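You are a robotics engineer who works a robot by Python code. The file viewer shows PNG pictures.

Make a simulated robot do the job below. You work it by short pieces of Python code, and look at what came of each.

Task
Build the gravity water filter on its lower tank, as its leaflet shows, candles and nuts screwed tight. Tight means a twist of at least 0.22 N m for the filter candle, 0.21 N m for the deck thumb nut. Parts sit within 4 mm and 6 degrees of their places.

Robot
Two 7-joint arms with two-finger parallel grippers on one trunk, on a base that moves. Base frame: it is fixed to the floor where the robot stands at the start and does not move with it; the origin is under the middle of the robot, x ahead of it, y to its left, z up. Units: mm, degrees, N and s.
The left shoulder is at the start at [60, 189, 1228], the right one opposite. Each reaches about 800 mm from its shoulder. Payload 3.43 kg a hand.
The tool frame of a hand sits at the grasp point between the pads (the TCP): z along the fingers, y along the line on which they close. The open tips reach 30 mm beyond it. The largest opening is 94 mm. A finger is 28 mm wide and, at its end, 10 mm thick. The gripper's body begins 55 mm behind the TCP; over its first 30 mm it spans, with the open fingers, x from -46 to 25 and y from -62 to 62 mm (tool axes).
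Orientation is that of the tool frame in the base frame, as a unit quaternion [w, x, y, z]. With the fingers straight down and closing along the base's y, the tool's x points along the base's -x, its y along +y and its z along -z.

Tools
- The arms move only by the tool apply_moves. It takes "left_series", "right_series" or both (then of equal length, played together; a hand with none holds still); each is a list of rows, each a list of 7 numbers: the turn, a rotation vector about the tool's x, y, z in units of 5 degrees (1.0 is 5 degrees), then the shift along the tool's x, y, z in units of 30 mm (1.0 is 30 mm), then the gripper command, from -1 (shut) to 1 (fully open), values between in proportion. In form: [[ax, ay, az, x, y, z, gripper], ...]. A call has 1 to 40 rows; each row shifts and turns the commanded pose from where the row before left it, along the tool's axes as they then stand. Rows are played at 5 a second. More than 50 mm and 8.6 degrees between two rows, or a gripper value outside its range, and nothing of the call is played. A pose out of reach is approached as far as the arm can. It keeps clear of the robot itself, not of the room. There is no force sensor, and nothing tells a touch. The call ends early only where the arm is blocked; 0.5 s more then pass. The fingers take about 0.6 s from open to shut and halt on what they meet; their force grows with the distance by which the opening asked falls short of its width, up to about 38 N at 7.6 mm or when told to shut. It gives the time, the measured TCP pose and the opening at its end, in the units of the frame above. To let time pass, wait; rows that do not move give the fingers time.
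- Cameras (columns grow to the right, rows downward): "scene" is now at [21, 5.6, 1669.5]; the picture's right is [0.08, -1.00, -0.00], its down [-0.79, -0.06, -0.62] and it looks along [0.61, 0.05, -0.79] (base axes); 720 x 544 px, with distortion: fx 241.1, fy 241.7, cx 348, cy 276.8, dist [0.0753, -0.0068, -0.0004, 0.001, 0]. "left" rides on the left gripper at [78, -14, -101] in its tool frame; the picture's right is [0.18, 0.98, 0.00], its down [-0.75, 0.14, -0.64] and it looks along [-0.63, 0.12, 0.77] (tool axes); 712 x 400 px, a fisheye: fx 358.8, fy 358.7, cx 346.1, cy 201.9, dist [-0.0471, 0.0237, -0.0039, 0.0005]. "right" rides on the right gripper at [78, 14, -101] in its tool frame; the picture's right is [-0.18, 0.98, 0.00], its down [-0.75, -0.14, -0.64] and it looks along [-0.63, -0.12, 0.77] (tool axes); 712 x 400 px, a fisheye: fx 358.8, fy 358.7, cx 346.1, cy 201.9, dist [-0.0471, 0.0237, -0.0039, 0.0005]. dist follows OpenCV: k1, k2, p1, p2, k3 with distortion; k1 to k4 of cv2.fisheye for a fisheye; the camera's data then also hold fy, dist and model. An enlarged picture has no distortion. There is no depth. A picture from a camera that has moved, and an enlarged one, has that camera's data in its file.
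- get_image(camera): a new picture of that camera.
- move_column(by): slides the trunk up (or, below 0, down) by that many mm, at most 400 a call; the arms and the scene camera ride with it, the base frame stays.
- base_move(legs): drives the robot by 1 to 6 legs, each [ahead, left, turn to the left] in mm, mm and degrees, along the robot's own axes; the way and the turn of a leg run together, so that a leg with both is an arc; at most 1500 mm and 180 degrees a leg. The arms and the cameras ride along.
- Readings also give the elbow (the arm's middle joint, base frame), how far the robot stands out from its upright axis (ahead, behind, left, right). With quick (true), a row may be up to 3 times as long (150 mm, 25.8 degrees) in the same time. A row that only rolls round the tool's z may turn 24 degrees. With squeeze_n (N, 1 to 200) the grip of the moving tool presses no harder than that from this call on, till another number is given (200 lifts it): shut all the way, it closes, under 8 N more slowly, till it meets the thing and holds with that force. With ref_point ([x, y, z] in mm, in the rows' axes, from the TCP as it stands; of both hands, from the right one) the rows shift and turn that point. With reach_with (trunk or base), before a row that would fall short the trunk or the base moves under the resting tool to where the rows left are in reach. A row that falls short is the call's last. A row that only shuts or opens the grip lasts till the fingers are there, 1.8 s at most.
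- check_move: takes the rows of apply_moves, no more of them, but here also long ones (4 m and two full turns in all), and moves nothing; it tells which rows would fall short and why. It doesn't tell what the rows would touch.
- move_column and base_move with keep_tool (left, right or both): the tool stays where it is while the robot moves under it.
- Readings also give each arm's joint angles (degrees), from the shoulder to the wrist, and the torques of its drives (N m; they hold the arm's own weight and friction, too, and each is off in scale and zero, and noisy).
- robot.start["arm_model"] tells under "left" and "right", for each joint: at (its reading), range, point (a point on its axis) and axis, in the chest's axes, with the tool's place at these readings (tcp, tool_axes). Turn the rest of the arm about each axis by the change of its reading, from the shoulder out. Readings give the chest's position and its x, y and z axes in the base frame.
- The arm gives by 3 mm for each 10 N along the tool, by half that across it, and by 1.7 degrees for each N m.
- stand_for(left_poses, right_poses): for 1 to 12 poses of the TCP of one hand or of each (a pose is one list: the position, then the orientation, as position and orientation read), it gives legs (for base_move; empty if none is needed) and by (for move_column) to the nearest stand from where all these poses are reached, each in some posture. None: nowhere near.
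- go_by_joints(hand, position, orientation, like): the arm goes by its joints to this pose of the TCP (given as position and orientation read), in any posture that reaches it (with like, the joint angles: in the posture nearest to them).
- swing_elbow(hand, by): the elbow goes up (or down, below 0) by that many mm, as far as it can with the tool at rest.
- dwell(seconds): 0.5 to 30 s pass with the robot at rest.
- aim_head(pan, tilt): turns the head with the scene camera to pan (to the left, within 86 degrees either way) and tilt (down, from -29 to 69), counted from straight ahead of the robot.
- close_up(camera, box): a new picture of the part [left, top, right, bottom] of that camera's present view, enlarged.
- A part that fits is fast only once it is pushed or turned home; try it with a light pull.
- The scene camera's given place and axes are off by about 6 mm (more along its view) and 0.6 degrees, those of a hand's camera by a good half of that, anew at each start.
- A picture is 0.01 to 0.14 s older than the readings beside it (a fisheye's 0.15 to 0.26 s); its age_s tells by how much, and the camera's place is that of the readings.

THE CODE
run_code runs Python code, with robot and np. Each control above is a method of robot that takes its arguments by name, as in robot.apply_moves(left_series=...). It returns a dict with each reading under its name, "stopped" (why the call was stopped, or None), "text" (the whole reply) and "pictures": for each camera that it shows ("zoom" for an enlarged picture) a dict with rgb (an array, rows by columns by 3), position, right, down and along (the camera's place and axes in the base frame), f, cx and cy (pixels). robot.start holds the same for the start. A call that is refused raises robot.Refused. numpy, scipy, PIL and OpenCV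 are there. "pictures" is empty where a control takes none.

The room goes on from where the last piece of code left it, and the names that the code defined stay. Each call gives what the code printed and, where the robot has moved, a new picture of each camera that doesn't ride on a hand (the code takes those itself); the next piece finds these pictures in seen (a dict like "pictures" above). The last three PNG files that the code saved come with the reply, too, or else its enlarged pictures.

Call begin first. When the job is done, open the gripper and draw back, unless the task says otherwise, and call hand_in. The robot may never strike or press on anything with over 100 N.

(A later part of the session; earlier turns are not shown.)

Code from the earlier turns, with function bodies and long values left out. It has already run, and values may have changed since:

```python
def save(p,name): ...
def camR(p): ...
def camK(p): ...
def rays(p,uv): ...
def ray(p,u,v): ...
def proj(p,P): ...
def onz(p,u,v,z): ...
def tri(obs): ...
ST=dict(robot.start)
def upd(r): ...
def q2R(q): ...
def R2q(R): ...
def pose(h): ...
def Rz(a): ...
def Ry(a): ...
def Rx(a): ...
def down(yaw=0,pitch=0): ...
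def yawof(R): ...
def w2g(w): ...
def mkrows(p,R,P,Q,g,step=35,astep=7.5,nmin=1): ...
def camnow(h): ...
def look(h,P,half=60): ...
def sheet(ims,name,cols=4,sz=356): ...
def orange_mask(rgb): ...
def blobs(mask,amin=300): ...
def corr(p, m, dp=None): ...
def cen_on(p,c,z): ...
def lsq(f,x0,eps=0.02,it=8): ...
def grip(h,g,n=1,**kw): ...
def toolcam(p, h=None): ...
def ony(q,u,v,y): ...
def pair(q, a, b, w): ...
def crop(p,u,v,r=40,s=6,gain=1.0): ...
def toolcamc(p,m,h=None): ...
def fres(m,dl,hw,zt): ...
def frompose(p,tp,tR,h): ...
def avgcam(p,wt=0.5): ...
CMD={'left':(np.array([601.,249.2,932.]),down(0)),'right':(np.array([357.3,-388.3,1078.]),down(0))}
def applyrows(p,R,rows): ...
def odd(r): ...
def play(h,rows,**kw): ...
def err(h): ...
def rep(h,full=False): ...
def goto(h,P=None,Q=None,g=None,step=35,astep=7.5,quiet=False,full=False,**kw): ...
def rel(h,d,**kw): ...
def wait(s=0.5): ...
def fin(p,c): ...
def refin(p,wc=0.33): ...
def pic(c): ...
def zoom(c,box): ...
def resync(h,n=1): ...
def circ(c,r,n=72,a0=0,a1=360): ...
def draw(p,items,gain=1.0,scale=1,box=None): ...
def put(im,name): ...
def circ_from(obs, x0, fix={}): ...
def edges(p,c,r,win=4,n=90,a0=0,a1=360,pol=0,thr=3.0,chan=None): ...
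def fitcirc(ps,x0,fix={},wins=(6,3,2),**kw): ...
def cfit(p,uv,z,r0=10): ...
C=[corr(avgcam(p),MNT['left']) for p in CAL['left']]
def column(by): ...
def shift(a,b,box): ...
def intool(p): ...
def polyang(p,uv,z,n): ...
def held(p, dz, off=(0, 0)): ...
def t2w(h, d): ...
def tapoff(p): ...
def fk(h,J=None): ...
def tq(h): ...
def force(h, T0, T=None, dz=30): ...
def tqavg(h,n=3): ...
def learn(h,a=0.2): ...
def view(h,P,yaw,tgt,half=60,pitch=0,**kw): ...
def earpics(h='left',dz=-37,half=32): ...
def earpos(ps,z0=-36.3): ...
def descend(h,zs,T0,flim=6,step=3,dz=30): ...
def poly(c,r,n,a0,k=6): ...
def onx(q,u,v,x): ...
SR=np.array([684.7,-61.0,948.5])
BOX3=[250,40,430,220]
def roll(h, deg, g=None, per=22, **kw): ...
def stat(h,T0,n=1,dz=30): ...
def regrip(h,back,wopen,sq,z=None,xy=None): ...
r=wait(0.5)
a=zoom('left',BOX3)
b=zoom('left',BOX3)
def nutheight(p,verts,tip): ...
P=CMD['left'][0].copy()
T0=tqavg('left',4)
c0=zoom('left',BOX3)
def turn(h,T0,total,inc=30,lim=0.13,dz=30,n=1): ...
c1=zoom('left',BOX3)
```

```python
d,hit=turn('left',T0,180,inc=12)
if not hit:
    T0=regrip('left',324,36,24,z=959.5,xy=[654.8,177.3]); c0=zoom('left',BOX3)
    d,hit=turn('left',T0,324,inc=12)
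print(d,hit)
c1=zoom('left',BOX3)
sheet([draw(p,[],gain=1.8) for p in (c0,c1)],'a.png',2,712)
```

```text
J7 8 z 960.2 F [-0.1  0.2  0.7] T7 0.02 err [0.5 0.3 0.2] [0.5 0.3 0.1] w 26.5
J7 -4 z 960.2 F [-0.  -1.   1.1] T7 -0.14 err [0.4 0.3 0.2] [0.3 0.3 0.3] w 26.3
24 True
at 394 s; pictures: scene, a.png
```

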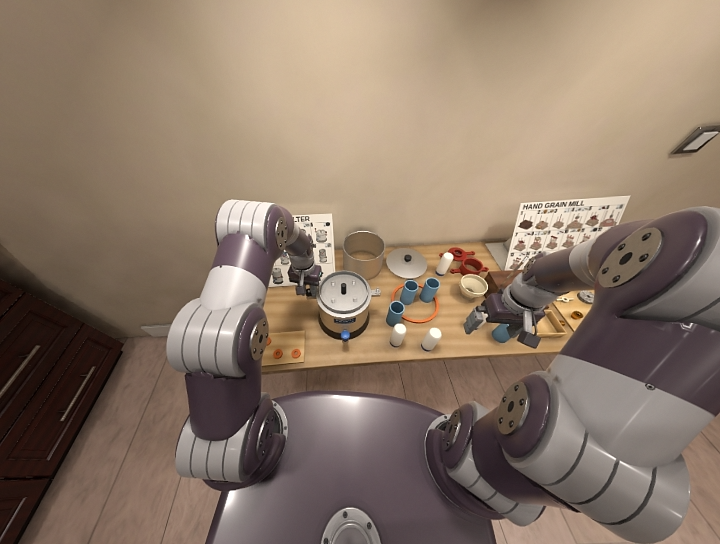

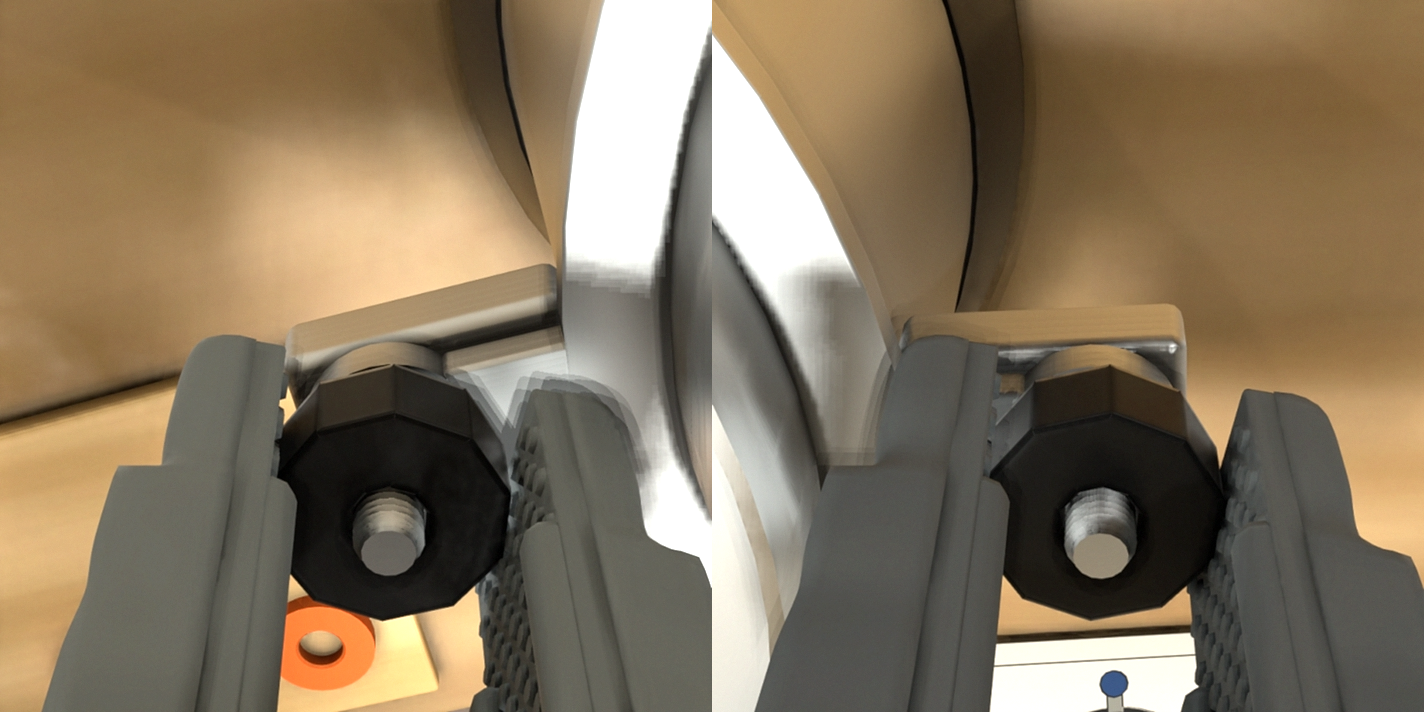

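```python
stat('left',T0,5)
print(turn('left',T0,60,inc=4,lim=0.31,n=4))
c1=zoom('left',BOX3)
sheet([draw(p,[],gain=1.8) for p in (c0,c1)],'a.png',2,712)
```

```text
J7 -4 z 960.2 F [ 0.2 -1.1  0.6] T7 -0.06 err [0.4 0.4 0.2] [0.3 0.2 0.1] w 26.3
J7 -8 z 960.2 F [ 0.1 -0.8  0.5] T7 -0.02 err [0.4 0.3 0.2] [ 0.4  0.2 -0.1] w 26.3
J7 -12 z 960.2 F [-0.3  2.   1.1] T7 -0.03 err [0.4 0.4 0.2] [0.2 0.2 0.1] w 26.3
J7 -16 z 960.2 F [-0.2  1.8  0.9] T7 -0.03 err [0.4 0.3 0.2] [0.3 0.2 0. ] w 26.3
J7 -20 z 960.1 F [-0.2 -0.7  1. ] T7 -0.04 err [0.4 0.3 0.1] [0.4 0.3 0.3] w 26.3
J7 -24 z 960.1 F [-0.1  2.2  0.8] T7 0.02 err [0.3 0.4 0.1] [0.  0.1 0.3] w 26.3
J7 -29 z 960.1 F [-0.5  2.1  1.3] T7 -0.06 err [0.3 0.4 0.1] [ 0.1 -0.   0.2] w 26.3
J7 -33 z 960.1 F [-0.4  2.1  1. ] T7 -0.06 err [0.3 0.4 0.1] [ 0.   0.1 -0.1] w 26.3
J7 -37 z 960.1 F [-0.6  2.2  1.4] T7 -0.04 err [0.3 0.4 0.1] [-0.   0.   0.3] w 26.3
J7 -41 z 960.1 F [-0.4  2.3  1.2] T7 -0.05 err [0.3 0.4 0.1] [ 0.1 -0.  -0.1] w 26.3
J7 -45 z 960.1 F [-0.3  2.   1.1] T7 -0.05 err [0.3 0.4 0.1] [0.  0.1 0.2] w 26.3
J7 -49 z 960.0 F [1.8 2.4 1. ] T7 -0.06 err [ 0.4  0.4 -0. ] [0.2 0.2 0.1] w 26.3
J7 -52 z 960.0 F [1.8 2.3 1.2] T7 -0.04 err [ 0.4  0.4 -0. ] [0.1 0.1 0.2] w 26.3
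J7 -56 z 960.0 F [ 0.1 -1.4  1. ] T7 -0.05 err [ 0.3  0.3 -0. ] [ 0.2  0.2 -0. ] w 26.3
J7 -60 z 960.0 F [ 0.3 -1.1  0.2] T7 -0.03 err [ 0.2  0.2 -0. ] [ 0.3 -0.1  0.1] w 26.3
J7 -64 z 960.0 F [-0.  -0.8  0.8] T7 -0.04 err [ 0.3  0.3 -0. ] [ 0.3 -0.  -0.1] w 26.3
(60, False)
at 435 s; pictures: scene, a.png
```

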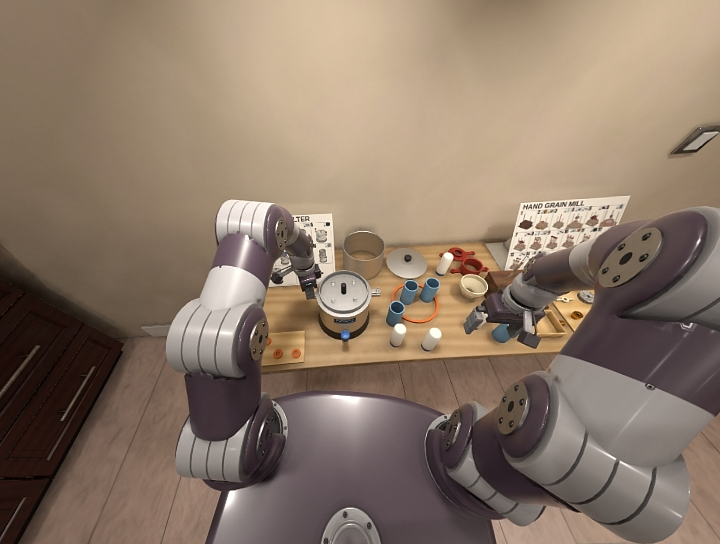

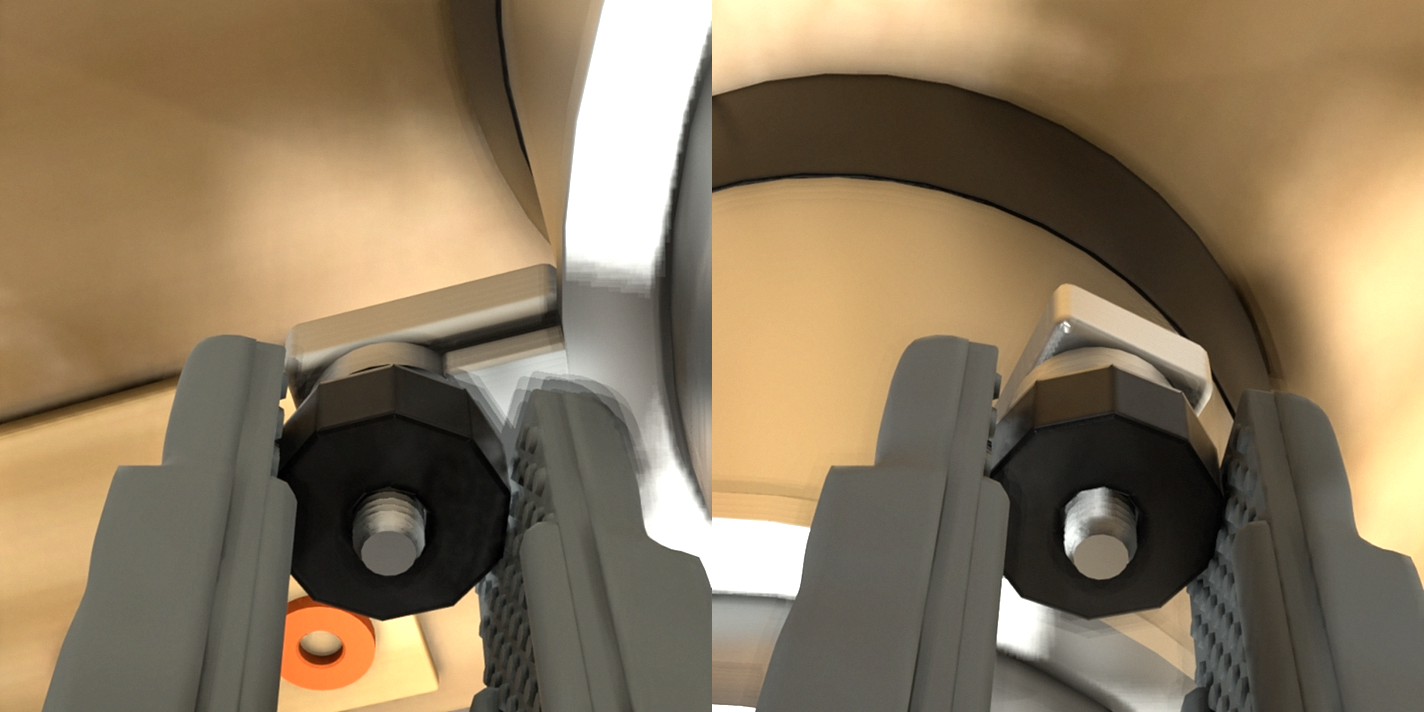

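```python
def twist(h,T0,n):
    L=[tq(h)]+[ (wait(0.5),tq(h))[1] for i in range(n)]
    return np.mean(L,0)
def screw(h,T0,target=0.33,inc=12,fine=4,jend=None,dz=30,verbose=True):
    # turns clockwise until the twist reaches target or joint 7 nears its end; returns (tight, log)
    sg=1 if h=='left' else -1; log=[]; t=0
    while True:
        room=sg*ST[h+'_joint angles'][6]+163
        d=inc if t<0.11 else fine
        if room<d: break
        r=roll(h,-d,per=12)
        T=twist(h,T0,1); t=-sg*(T-T0)[6]
        if t>0.1: T=(2*T+5*tqavg(h,5))/7; t=-sg*(T-T0)[6]
        F=force(h,T0,T,dz)
        log.append((round(ST[h+'_joint angles'][6]),round(float(t),2),round(float(F[2])),round(float(np.hypot(*F[:2]))),ST[h+'_gripper_width']))
        if t>=target or r['bad']: break
        if abs(F[2])>12 or np.hypot(*F[:2])>12: print('force',F); break
    if verbose: print(log)
    return t>=target,log
ok,_=screw('left',T0)
if not ok:
    T0=regrip('left',324,36,24,z=959.5,xy=[654.8,177.3]); c0=zoom('left',BOX3)
    ok,_=screw('left',T0)
print(ok); stat('left',T0,4)
c1=zoom('left',BOX3)
sheet([draw(p,[],gain=1.8) for p in (c0,c1)],'a.png',2,712)
```

```text
[(-76, 0.08, 1, 1, 26.3), (-88, 0.08, 1, 2, 26.3), (-100, 0.1, 1, 2, 26.3), (-112, 0.14, 1, 2, 26.3), (-116, 0.17, 1, 2, 26.3), (-120, 0.15, 1, 2, 26.3), (-124, 0.18, 1, 3, 26.2), (-128, 0.16, 0, 3, 26.5), (-132, 0.14, 1, 3, 26.5), (-136, 0.15, 1, 0, 26.5), (-140, 0.17, 1, 1, 26.6), (-144, 0.15, 1, 2, 27.1), (-148, 0.16, 1, 1, 26.7), (-153, 0.12, 1, 2, 26.9), (-156, 0.09, 1, 1, 26.8)]
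regrip e [-1.1  0.2  0.2] at [656.  177.3 958.7]
[(156, 0.17, 1, 2, 27.0), (151, 0.17, 1, 2, 27.1), (147, 0.16, 1, 3, 26.9), (143, 0.13, 1, 3, 27.1), (139, 0.1, 1, 2, 26.8), (127, 0.19, -1, 5, 26.4), (124, 0.19, -2, 3, 26.5), (120, 0.18, 1, 4, 27.2), (116, 0.16, 0, 2, 27.0), (112, 0.13, 1, 3, 26.7), (108, 0.1, 1, 4, 26.6), (96, 0.18, 1, 4, 26.5), (92, 0.19, 1, 3, 26.6), (88, 0.21, -1, 4, 27.3), (84, 0.17, 1, 3, 27.1), (80, 0.18, -1, 4, 26.8), (76, 0.11, 1, 3, 26.7), (72, 0.07, 1, 3, 26.5), (59, 0.16, 1, 4, 26.6), (55, 0.18, 1, 3, 26.9), (51, 0.15, 1, 2, 26.9), (47, 0.19, 1, 1, 26.9), (43, 0.09, 1, 2, 26.8), (31, 0.2, 0, 3, 26.3), (27, 0.2, 1, 2, 26.8), (23, 0.17, 0, 1, 26.8), (20, 0.17, 1, 2, 27.1), (16, 0.14, 1, 0, 26.8), (11, 0.1, 1, 2, 26.7), (-1, 0.21, 1, 2, 26.5), (-4, 0.18, 1, 1, 26.4), (-8, 0.21, 1, 0, 27.0), (-12, 0.18, 0, 1, 27.2), (-16, 0.11, 1, 1, 27.1), (-28, 0.17, 0, 0, 26.7), (-32, 0.19, 0, 1, 26.3), (-36, 0.22, -2, 1, 26.4), (-40, 0.16, -2, 1, 26.9), (-44, 0.18, 1, 0, 27.0), (-48, 0.12, 1, 2, 27.0), (-53, 0.05, 1, 2, 26.9), (-64, 0.2, 1, 0, 26.8), (-68, 0.23, 0, 1, 26.5), (-72, 0.2, 1, 0, 26.9), (-76, 0.19, -2, 1, 26.9), (-80, 0.15, 1, 3, 27.1), (-84, 0.08, 1, 1, 26.9), (-96, 0.22, 1, 4, 26.3), (-100, 0.18, 1, 3, 26.7), (-104, 0.18, -2, 0, 26.9), (-108, 0.22, -2, 1, 26.8), (-112, 0.19, 0, 1, 27.4), (-116, 0.09, 0, 2, 26.5), (-129, 0.19, 0, 4, 26.6), (-133, 0.2, 1, 2, 26.6), (-136, 0.2, 1, 3, 26.9), (-140, 0.17, 0, 3, 27.0), (-144, 0.15, 1, 3, 26.8), (-148, 0.09, 1, 3, 26.7), (-161, 0.23, 1, 2, 26.3)]
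False
J7 -161 z 959.6 F [ 2.3 -0.8  0.9] T7 -0.14 err [-0.6 -0.1  0.1] [-0.2  0.3 -0. ] w 26.3
at 710 s; pictures: scene, a.png
```

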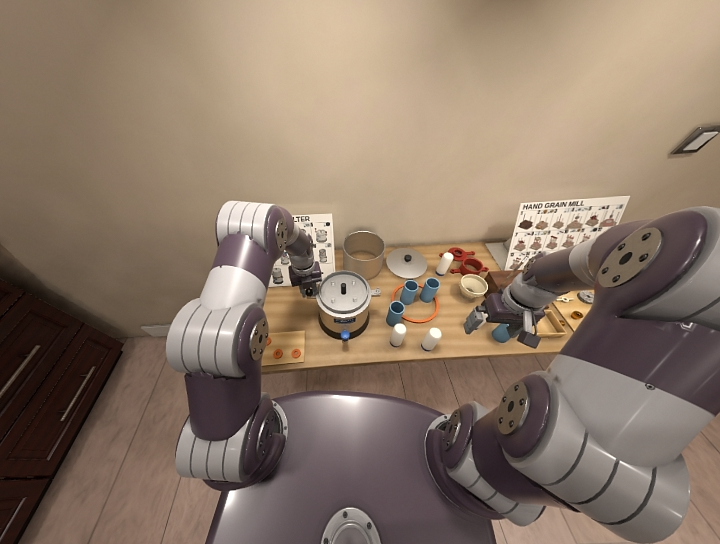

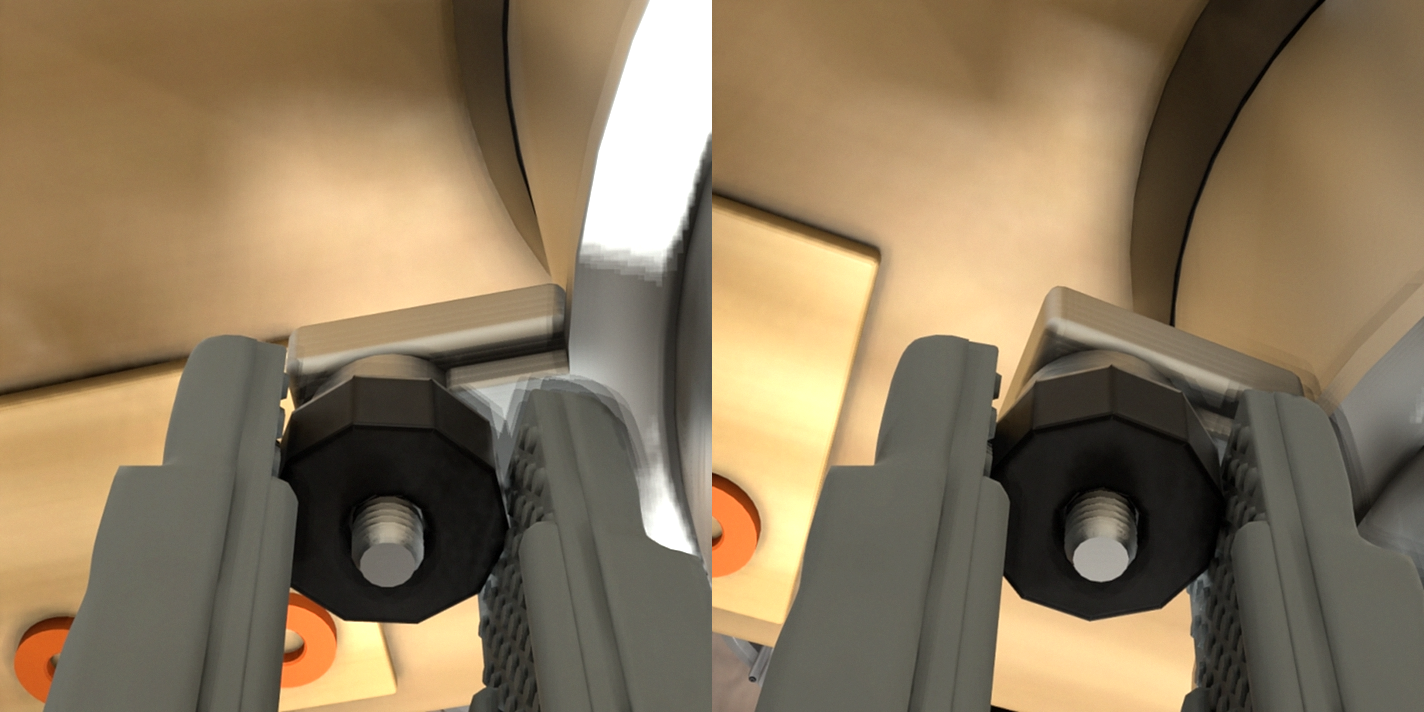

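```python
T0=regrip('left',216,36,200,z=958.5,xy=[654.8,177.3]); c0=zoom('left',BOX3); rep('left',True)
log=[];ims=[c0]
for i in range(10):
    r=roll('left',-8,per=8); t1_=-(tq('left')-T0)[6]; T=tqavg('left',4); t=-(T-T0)[6]
    log.append((round(ST['left_joint angles'][6]),round(float(t1_),2),round(float(t),2),ST['left_gripper_width'],force('left',T0,T).round().tolist()))
    ims.append(zoom('left',BOX3))
    if t>0.33: break
for l in log: print(l)
sheet([draw(p,[],gain=1.8,box=[240,320,540,640]) for p in ims],'a.png',4,320)
```

```text
regrip e [ 0.3 -0.7  0.6] at [656.2 176.8 957.6]
left t 717.6 cmd [654.8 177.3 958.5] yaw 54.0 err [ 1.2 -0.6 -0.8] [ 0.4  0.3 -0. ] w 26.4 T [0.19, -13.18, -10.07, -3.99, 0.15, -0.18, 0.06] J [-1.9, 34.4, 29.1, 82.2, -0.5, 34.5, 56.3]
(49, 0.48, 0.2, 26.2, [1.0, 1.0, 1.0])
(41, 0.51, 0.26, 26.1, [1.0, 1.0, 1.0])
(33, 0.39, 0.25, 27.0, [1.0, -0.0, 1.0])
(24, 0.32, 0.17, 27.0, [2.0, -1.0, 1.0])
(16, 0.27, 0.14, 26.2, [1.0, -2.0, 1.0])
(8, 0.55, 0.4, 26.3, [0.0, 0.0, 0.0])
at 733 s; pictures: scene, a.png
```

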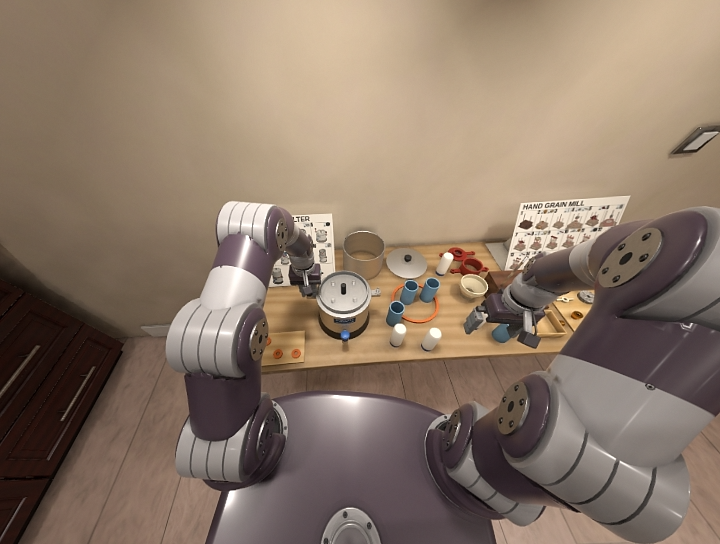

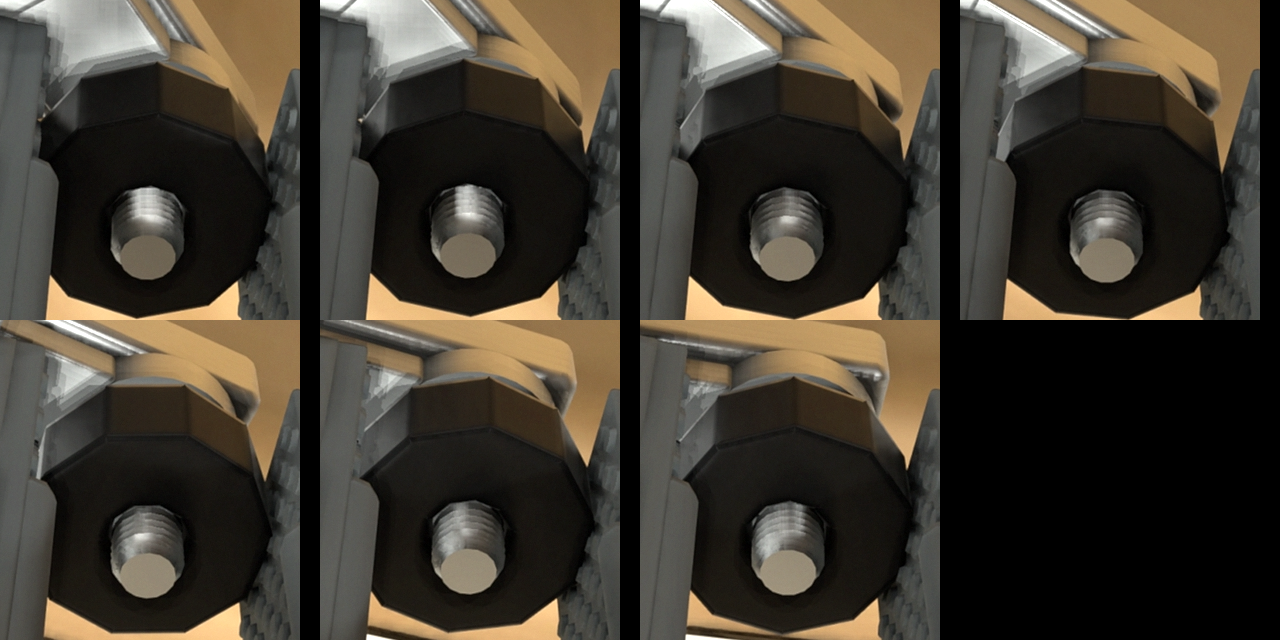

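```python
roll('left',1.5); grip('left',w2g(37)); wait(0.5)
nA=zoom('left',BOX3)
rel('left',[0,0,50],step=15,quiet=True); wait(); print(learn('left',0.5))
N2=tri([(C[0],277*2,206*2),(C[2],(910-712)*2,247*2),(C[3],(1216-1068)*2,247*2),(C[8],230*2,(775-712)*2),(C[7],(1348-1068)*2,(460-356)*2)]); print(N2); N2=N2[0]; N2[2]=784
goto('left',[560,330,990],down(0),quiet=True)
goto('left',[*N2[:2],900],quiet=True,g=w2g(46)); wait(); print(learn('left',0.4))
goto('left',[*N2[:2],830],full=True); wait(); print(learn('left',0.3))
n2=look('left',N2,60)
put(draw(n2,[circ(N2,14)],gain=1.8),'a.png')
```

```text
[ 0.24  0.64 -1.31]
(array([528.06, 388.67, 783.46]), [1.38, 1.2, 1.33, 0.71, 1.41])
[1.68 0.25 0.46]
left t 740.6 cmd [528.1 388.7 830. ] yaw 0.0 err [ 2.5 -1.1  0.2] [-0.   0.1 -0. ] w 46.2 T [0.69, -12.59, -7.9, -1.85, -0.01, 0.05, 0.1] J [33.3, 44.1, 39.3, 84.8, 0.2, 11.6, -33.5]
[ 1.13 -0.74  1.09]
at 741 s; pictures: scene, a.png
```

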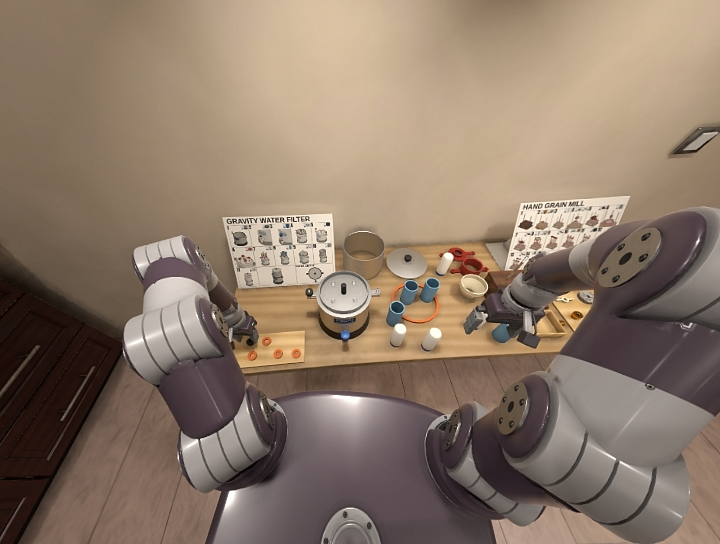

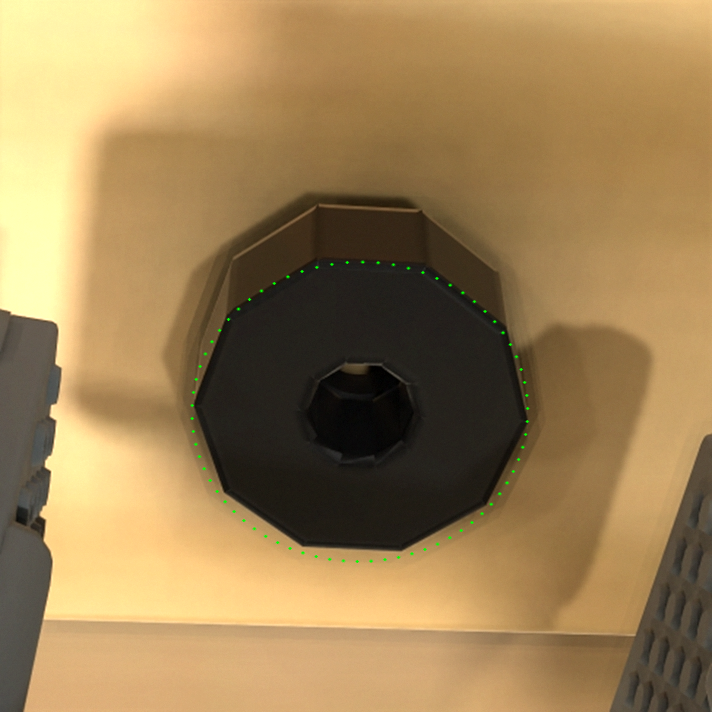

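```python
nv=[(316,259),(425,264),(507,327),(527,421),(490,504),(404,550),(304,545),(223,494),(194,405),(228,316)]
x,a0=polyang(intool(n2),nv,784-n2['eP'][2],10); print(x,a0)
d=t2w('left',[x[0],x[1],0]); P=CMD['left'][0]*[1,1,0]+d
goto('left',P+[0,0,815],down(a0),step=10,quiet=True)
goto('left',P+[0,0,802.5],step=10); wait()
a=zoom('left',[270,80,430,240])
grip('left',-1,squeeze_n=25); wait(0.5); rep('left')
rel('left',[0,0,40],step=12,quiet=True); wait()
b=zoom('left',[270,80,430,240])
sheet([draw(intool(p),[poly([0,0,-19],14,10,0)],gain=1.6) for p in (a,b)],'a.png',2,712)
goto('left',[540,330,1020],quiet=True); learn('left')
goto('left',[600,100,1030],down(20),quiet=True); learn('left')
goto('left',[684.7,-61,1020],down(20),quiet=True); wait(); print(learn('left',0.3))
goto('left',[684.7,-61,1004],full=True); wait(); print(learn('left',0.3))
s1=zoom('left',BOX3)
roll('left',160-ST['left_joint angles'][6]); wait(); rep('left',True)
s2=zoom('left',BOX3)
sheet([draw(p,[circ(SR,2.8),circ(SR-[0,0,22.8],11),circ([*p['eP'][:2],948.5],2.8)],gain=1.5) for p in (s1,s2)],'b.png',2,712)
```

```text
[ -1.6    0.54 -46.84  14.  ] -10.022662283338406
left t 742.6 cmd [526.8 389.  802.5] yaw -10.0 err [ 1.5  1.1 -1. ] [-0.1  0.1 -0.2] w 46.2 T [0.96, -12.66, -7.34, -1.63, -0.04, 0.04, 0.01]
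left t 744.9 cmd [526.8 389.  802.5] yaw -10.0 err [ 1.1  1.1 -1.1] [-0.1 -0.1 -0.2] w 26.3 T [0.07, -12.61, -7.88, -1.77, 0.0, 0.15, -0.04]
[-0.13  0.08 -0.53]
left t 754.1 cmd [ 684.7  -61.  1004. ] yaw 19.9 err [-1.1 -0.2  0.2] [ 0.1 -0.1 -0.2] w 26.3 T [0.76, -15.95, -10.38, -4.73, 0.02, 0.12, -0.04] J [-28.8, 51.1, 11.2, 63.7, -0.1, 53.7, 48.5]
[-1.12 -0.23  0.58]
left t 756.8 cmd [ 684.4  -61.1 1004.2] yaw 131.3 err [ 0.4  0.4 -0.8] [ 0.3 -0.2 -0.1] w 26.3 T [0.5, -15.59, -11.07, -4.79, -0.03, 0.16, -0.04] J [-28.9, 50.7, 12.0, 63.3, -0.5, 53.9, 160.3]
at 757 s; pictures: scene, a.png, b.png
```

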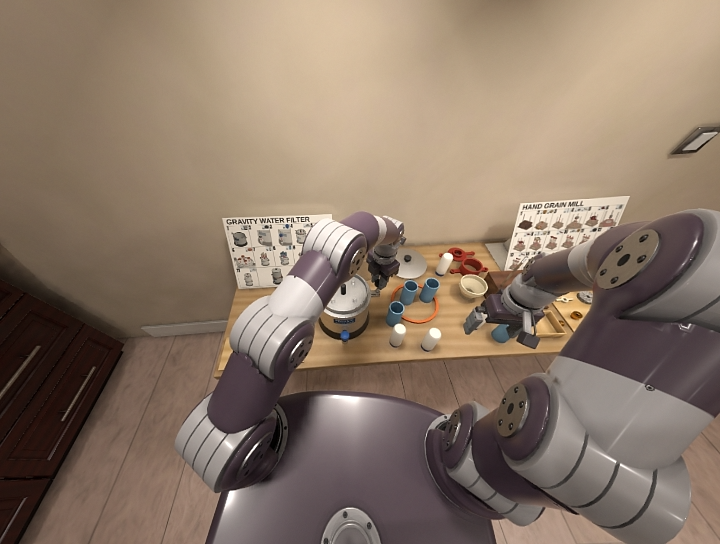

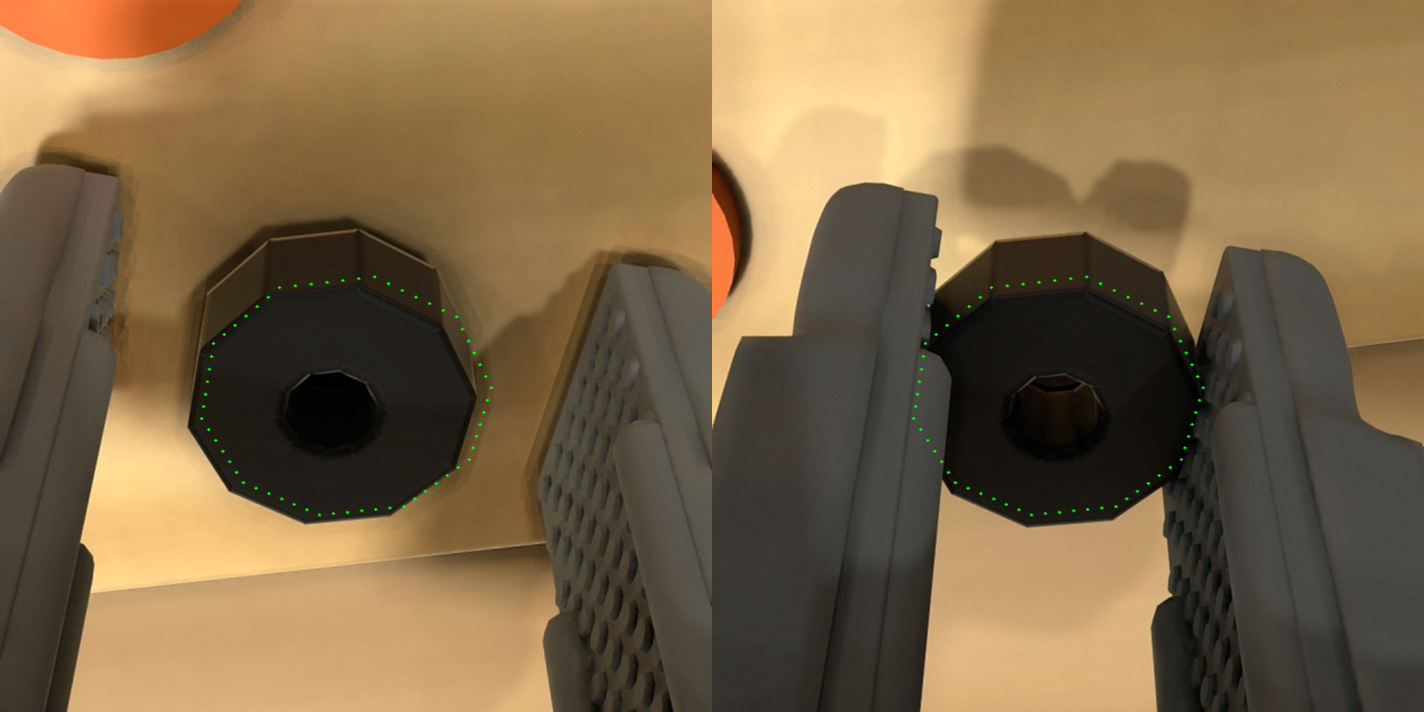

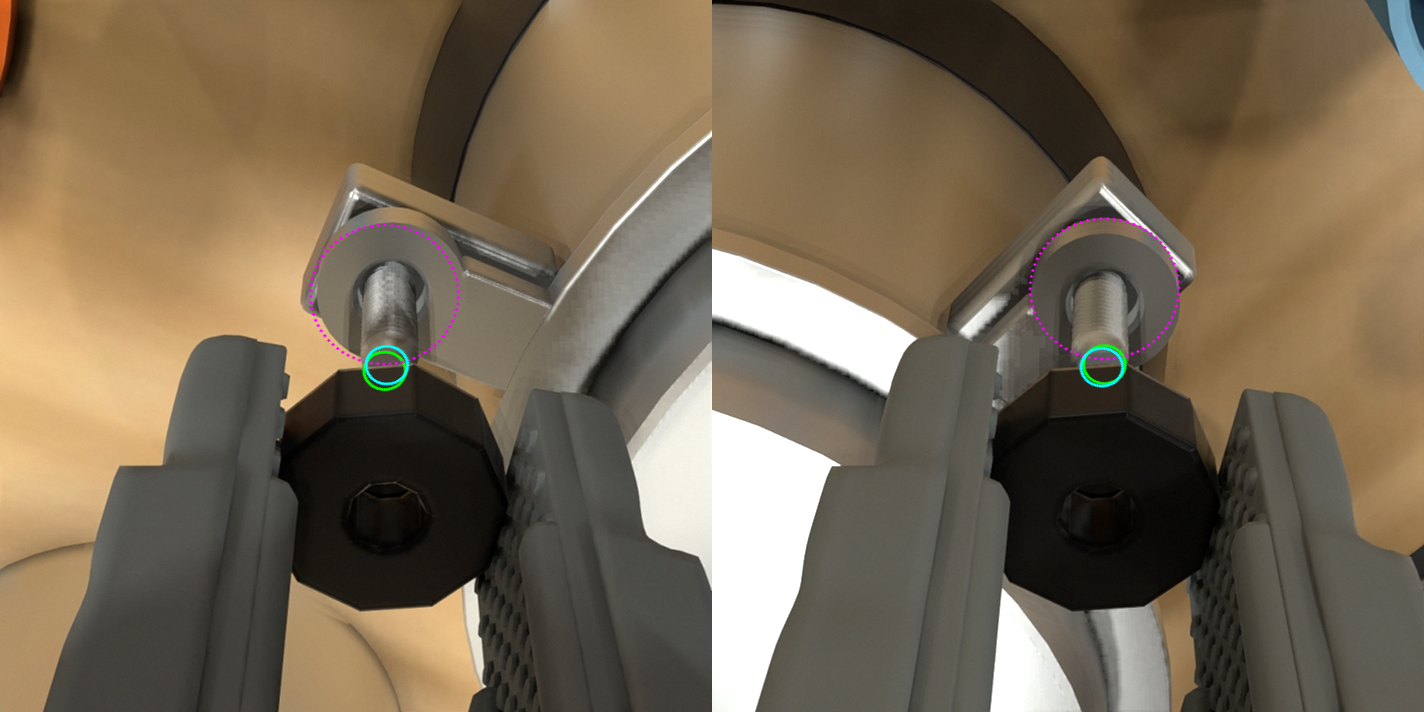

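```python
for z in (-20,-19,-18):
    print(z,cfit(intool(b),np.array([(993,298),(1087,289),(1167,329),(1112,520),(1027,527),(951,494)])-[712,0],z),
      cfit(intool(s2),np.array([(1047,417),(1127,412),(1194,447),(1145,606),(1073,611),(1008,583)])-[712,0],z))
s3=zoom('left',[270,80,430,240])
sheet([draw(intool(p),[poly([0,0,-19],14,10,0)],gain=1.8) for p in (b,s3)],'a.png',2,712)
```

```text
-20 [  2.19   0.26 -20.    14.34] [  0.12  -0.27 -20.    13.97]
-19 [  1.5    0.12 -19.    14.22] [ -0.55  -0.4  -19.    13.85]
-18 [  0.81  -0.01 -18.    14.1 ] [ -1.23  -0.53 -18.    13.74]
at 757 s; pictures: a.png
```

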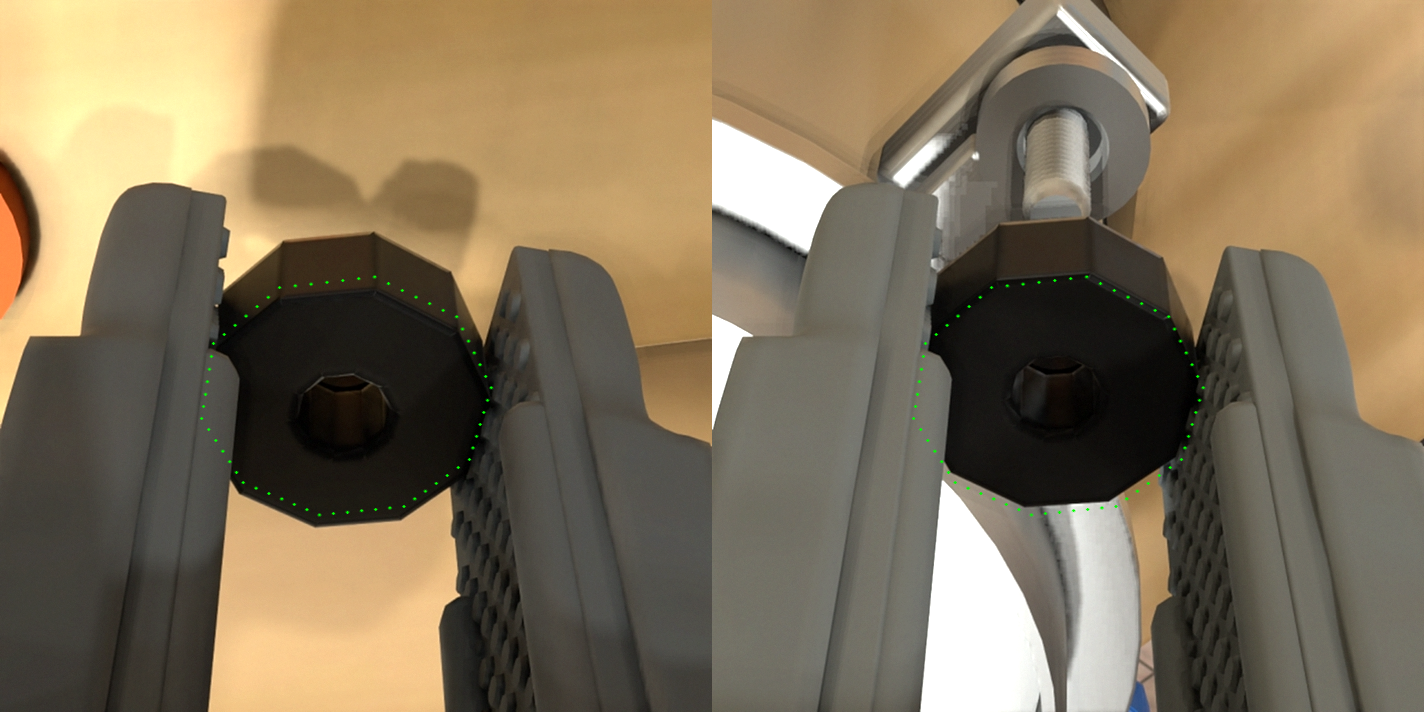

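```python
goto('left',[684.6,-61.0,989],step=6); T0=tqavg('left',3); print(T0)
a=zoom('left',BOX3)
descend('left',[984,981,978,974,970,968,966,964,962],T0,flim=4)
b=zoom('left',BOX3)
sheet([draw(p,[circ(SR-[0,0,22.8],11),circ([*p['eP'][:2],925.7],11)],gain=1.5) for p in (a,b)],'a.png',2,712)
```

```text
left t 757.7 cmd [684.6 -61.  989. ] yaw 131.3 err [ 0.4 -1.  -0.2] [ 0.4 -0.1 -0.1] w 26.3 T [0.16, -14.93, -10.78, -5.02, 0.05, 0.07, -0.02]
[  0.63 -15.5  -11.27  -4.78  -0.02   0.11  -0.03]
z 984.0 F [-0.6  0.7 -1.6] T7 0.05 err [-0.9  0.2 -0.1] [ 0.2 -0.3 -0.1] w 26.3
z 981.0 F [-0.5  0.1 -0.7] T7 0.05 err [ 0.6  1.3 -1.2] [ 0.2 -0.2 -0.1] w 26.3
z 978.0 F [-0.6  1.9 -1.7] T7 0.03 err [-0.3  0.1  1. ] [ 0.1 -0.2 -0.1] w 26.3
z 974.0 F [-0.3  0.8 -0.7] T7 0.07 err [ 0.2 -0.3 -0.8] [ 0.2 -0.3 -0.3] w 26.3
z 970.0 F [-0.2  0.7 -0.6] T7 0.07 err [ 1.6 -0.1  0.2] [ 0.2 -0.  -0.3] w 26.3
z 968.0 F [ 0.2  2.9 -0.5] T7 0.03 err [ 0.3 -0.1 -0.2] [ 0.1  0.  -0.3] w 26.3
z 966.0 F [ 0.3  2.2 -4.7] T7 0.04 err [ 0.3 -0.1  1.8] [ 0.1 -0.2 -0.3] w 26.3
at 767 s; pictures: scene, a.png
```

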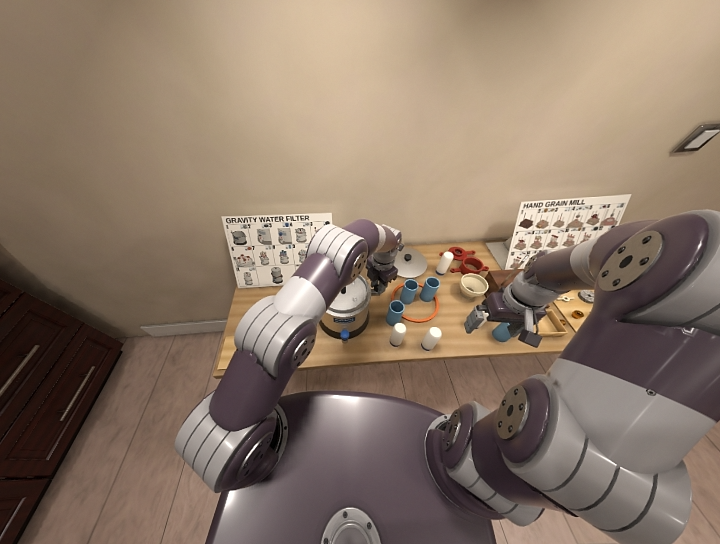

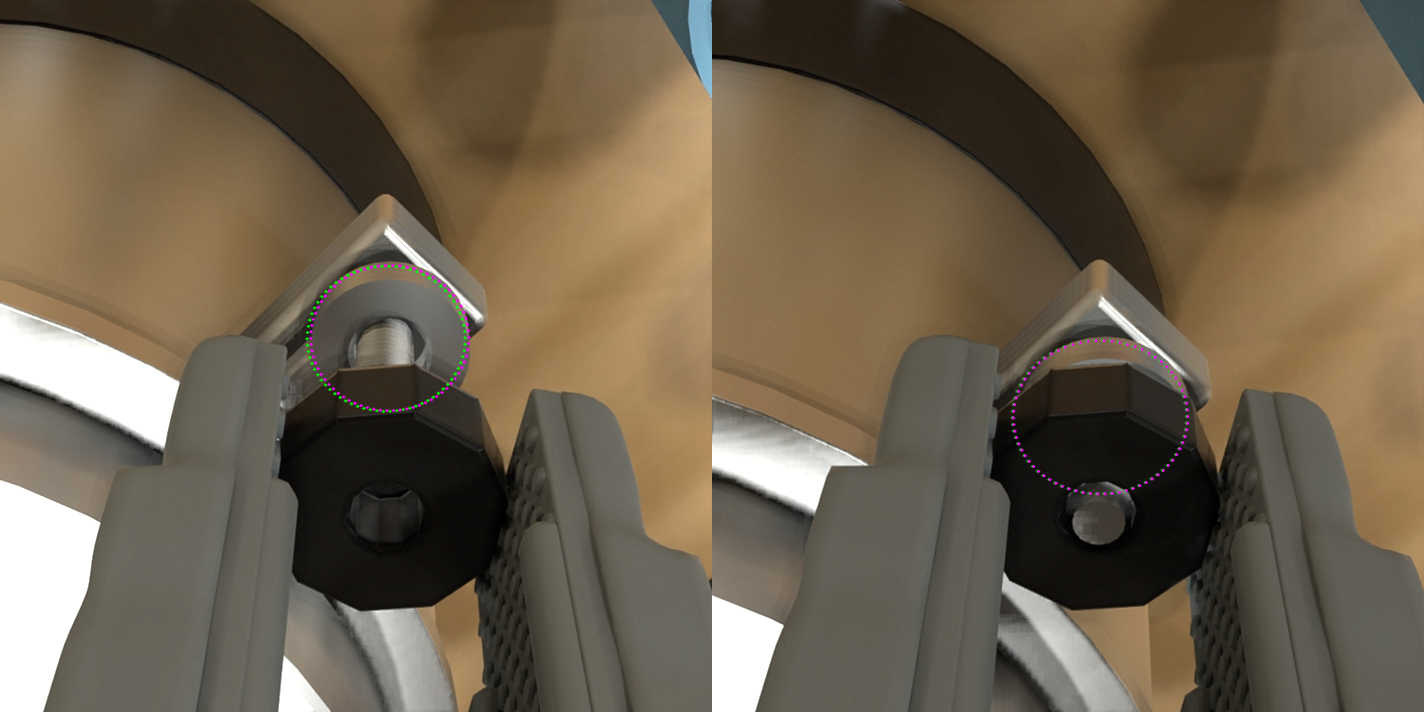

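```python
def stroke(h,T0,total,inc=54,lim=0.16,dz=30,drop=0.0):
    sg=1 if h=='left' else -1; log=[]; done=0; hit=False
    while done<total-1e-6:
        d=min(inc,total-done); r=roll(h,-d,per=18); done+=d
        T=tq(h); T=(T+tqavg(h,1))/2; t=-sg*(T-T0)[6]; F=force(h,T0,T,dz)
        log.append((round(ST[h+'_joint angles'][6]),round(float(t),2),F.round().astype(int).tolist(),ST[h+'_gripper_width']))
        if t>lim or r['bad'] or np.abs(F).max()>13: hit=True; break
    print(log); return hit,done
rel('left',[0,-0.4,-0.3],quiet=True)
ims=[]
hit,done=stroke('left',T0,324); ims.append(zoom('left',BOX3))
for z in (963.5,962.3):
    if hit: break
    T0=regrip('left',324,36,25,z=z,xy=[684.9,-61.2])
    hit,done=stroke('left',T0,324); ims.append(zoom('left',BOX3))
sheet([draw(p,[],gain=1.8,box=[200,250,580,630]) for p in ims],'a.png',3,500)
```

```text
[(106, 0.02, [3, -1, -5], 26.3), (52, 0.01, [3, 0, -3], 26.3), (-2, 0.02, [3, 0, -5], 26.3), (-56, 0.01, [0, -2, -3], 26.3), (-110, 0.01, [0, -2, -3], 26.3), (-164, 0.01, [0, 0, -5], 26.3)]
regrip e [ 0.1  0.5 -0.4] at [685.3 -61.2 963.2]
[(106, 0.07, [3, 0, 0], 26.7), (52, -0.03, [2, 1, 3], 26.7), (-2, -0.01, [4, 1, 2], 26.7), (-56, 0.05, [2, -2, 2], 26.7), (-110, 0.06, [0, -3, 3], 26.3), (-164, -0.02, [0, -2, 11], 26.3)]
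regrip e [ 1.4  0.2 -0. ] at [684.7 -62.  962.6]
[(106, -0.07, [0, -1, 0], 27.0), (52, 0.02, [0, -3, 2], 27.0), (-2, 0.05, [0, -3, 0], 27.0), (-56, 0.03, [0, -2, 2], 27.0), (-110, 0.04, [-1, -3, 2], 27.0), (-164, 0.03, [0, -2, 2], 27.0)]
at 813 s; pictures: scene, a.png
```

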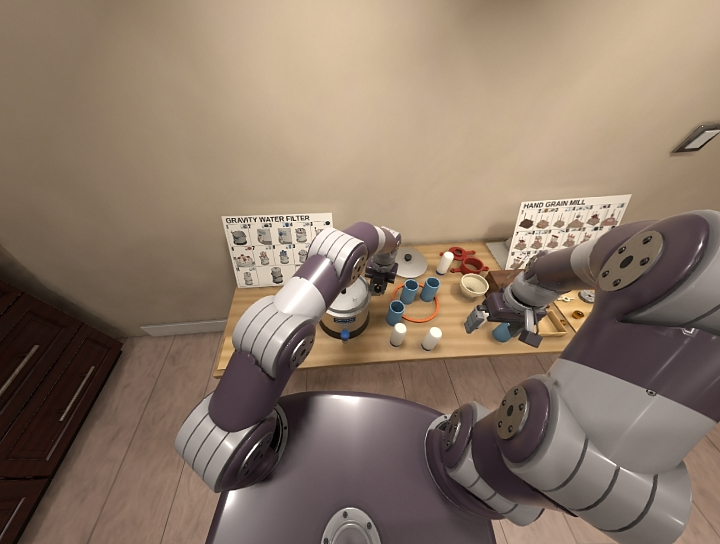

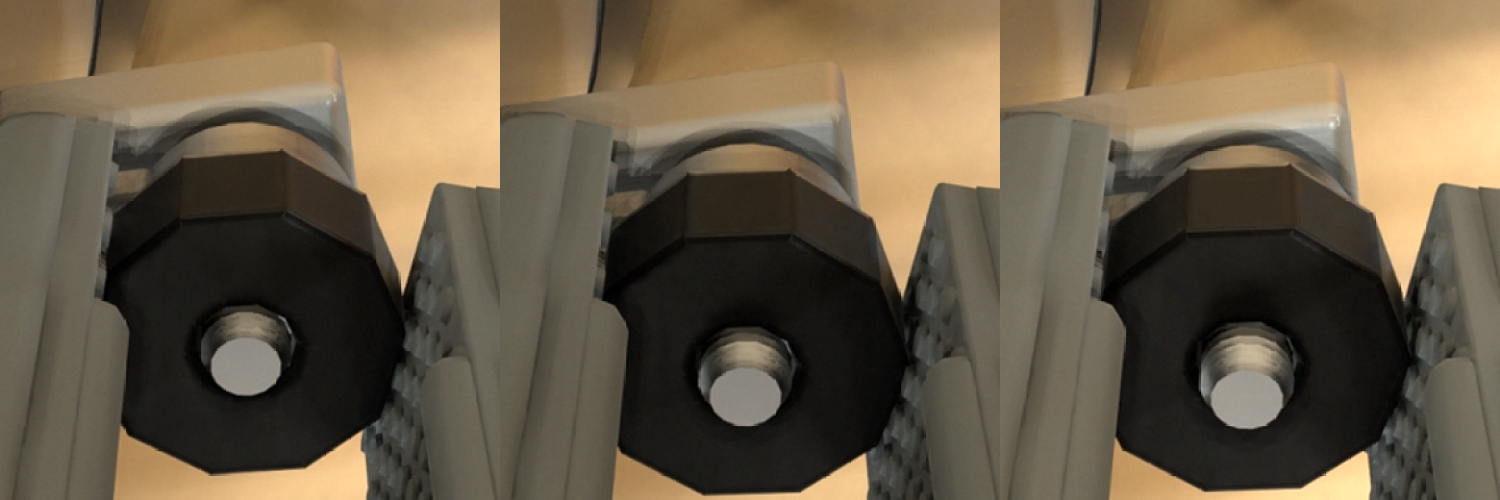

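```python
ims=[]
for z in (961,960):
    T0=regrip('left',324,36,200,z=z,xy=[684.9,-61.0])
    hit,done=stroke('left',T0,324,inc=18,lim=0.17); ims.append(zoom('left',BOX3))
    if hit: break
print(hit,done)
sheet([draw(p,[],gain=1.8,box=[200,250,580,630]) for p in ims],'a.png',3,500)
```

```text
regrip e [-0.2  0.2  0.5] at [685.5 -62.  961.1]
[(142, 0.08, [0, 0, 0], 27.1), (124, 0.04, [1, 0, 2], 27.1), (106, 0.1, [2, 0, 6], 27.1), (88, 0.12, [3, 1, 5], 27.1), (70, 0.08, [3, 0, 5], 27.1), (52, 0.16, [3, 0, 4], 27.1), (34, 0.13, [3, 0, 3], 27.1), (15, 0.1, [5, -1, 5], 26.5), (-2, 0.1, [5, -1, 5], 26.5), (-20, 0.03, [6, -3, 4], 26.5), (-38, 0.13, [2, -4, 6], 26.5), (-56, 0.15, [-1, -4, 5], 26.5), (-74, 0.17, [0, -4, 5], 26.5), (-92, 0.12, [-2, -2, 5], 26.5), (-110, 0.14, [-2, -1, 6], 26.5), (-128, 0.16, [-1, -3, 5], 26.5), (-146, 0.1, [-1, -2, 5], 26.5), (-164, 0.16, [-2, 0, 8], 26.5)]
regrip e [-0.4 -0.6 -0.6] at [685.1 -61.1 960.7]
[(142, 0.18, [0, 3, 0], 26.5)]
True 18
at 851 s; pictures: scene, a.png
```

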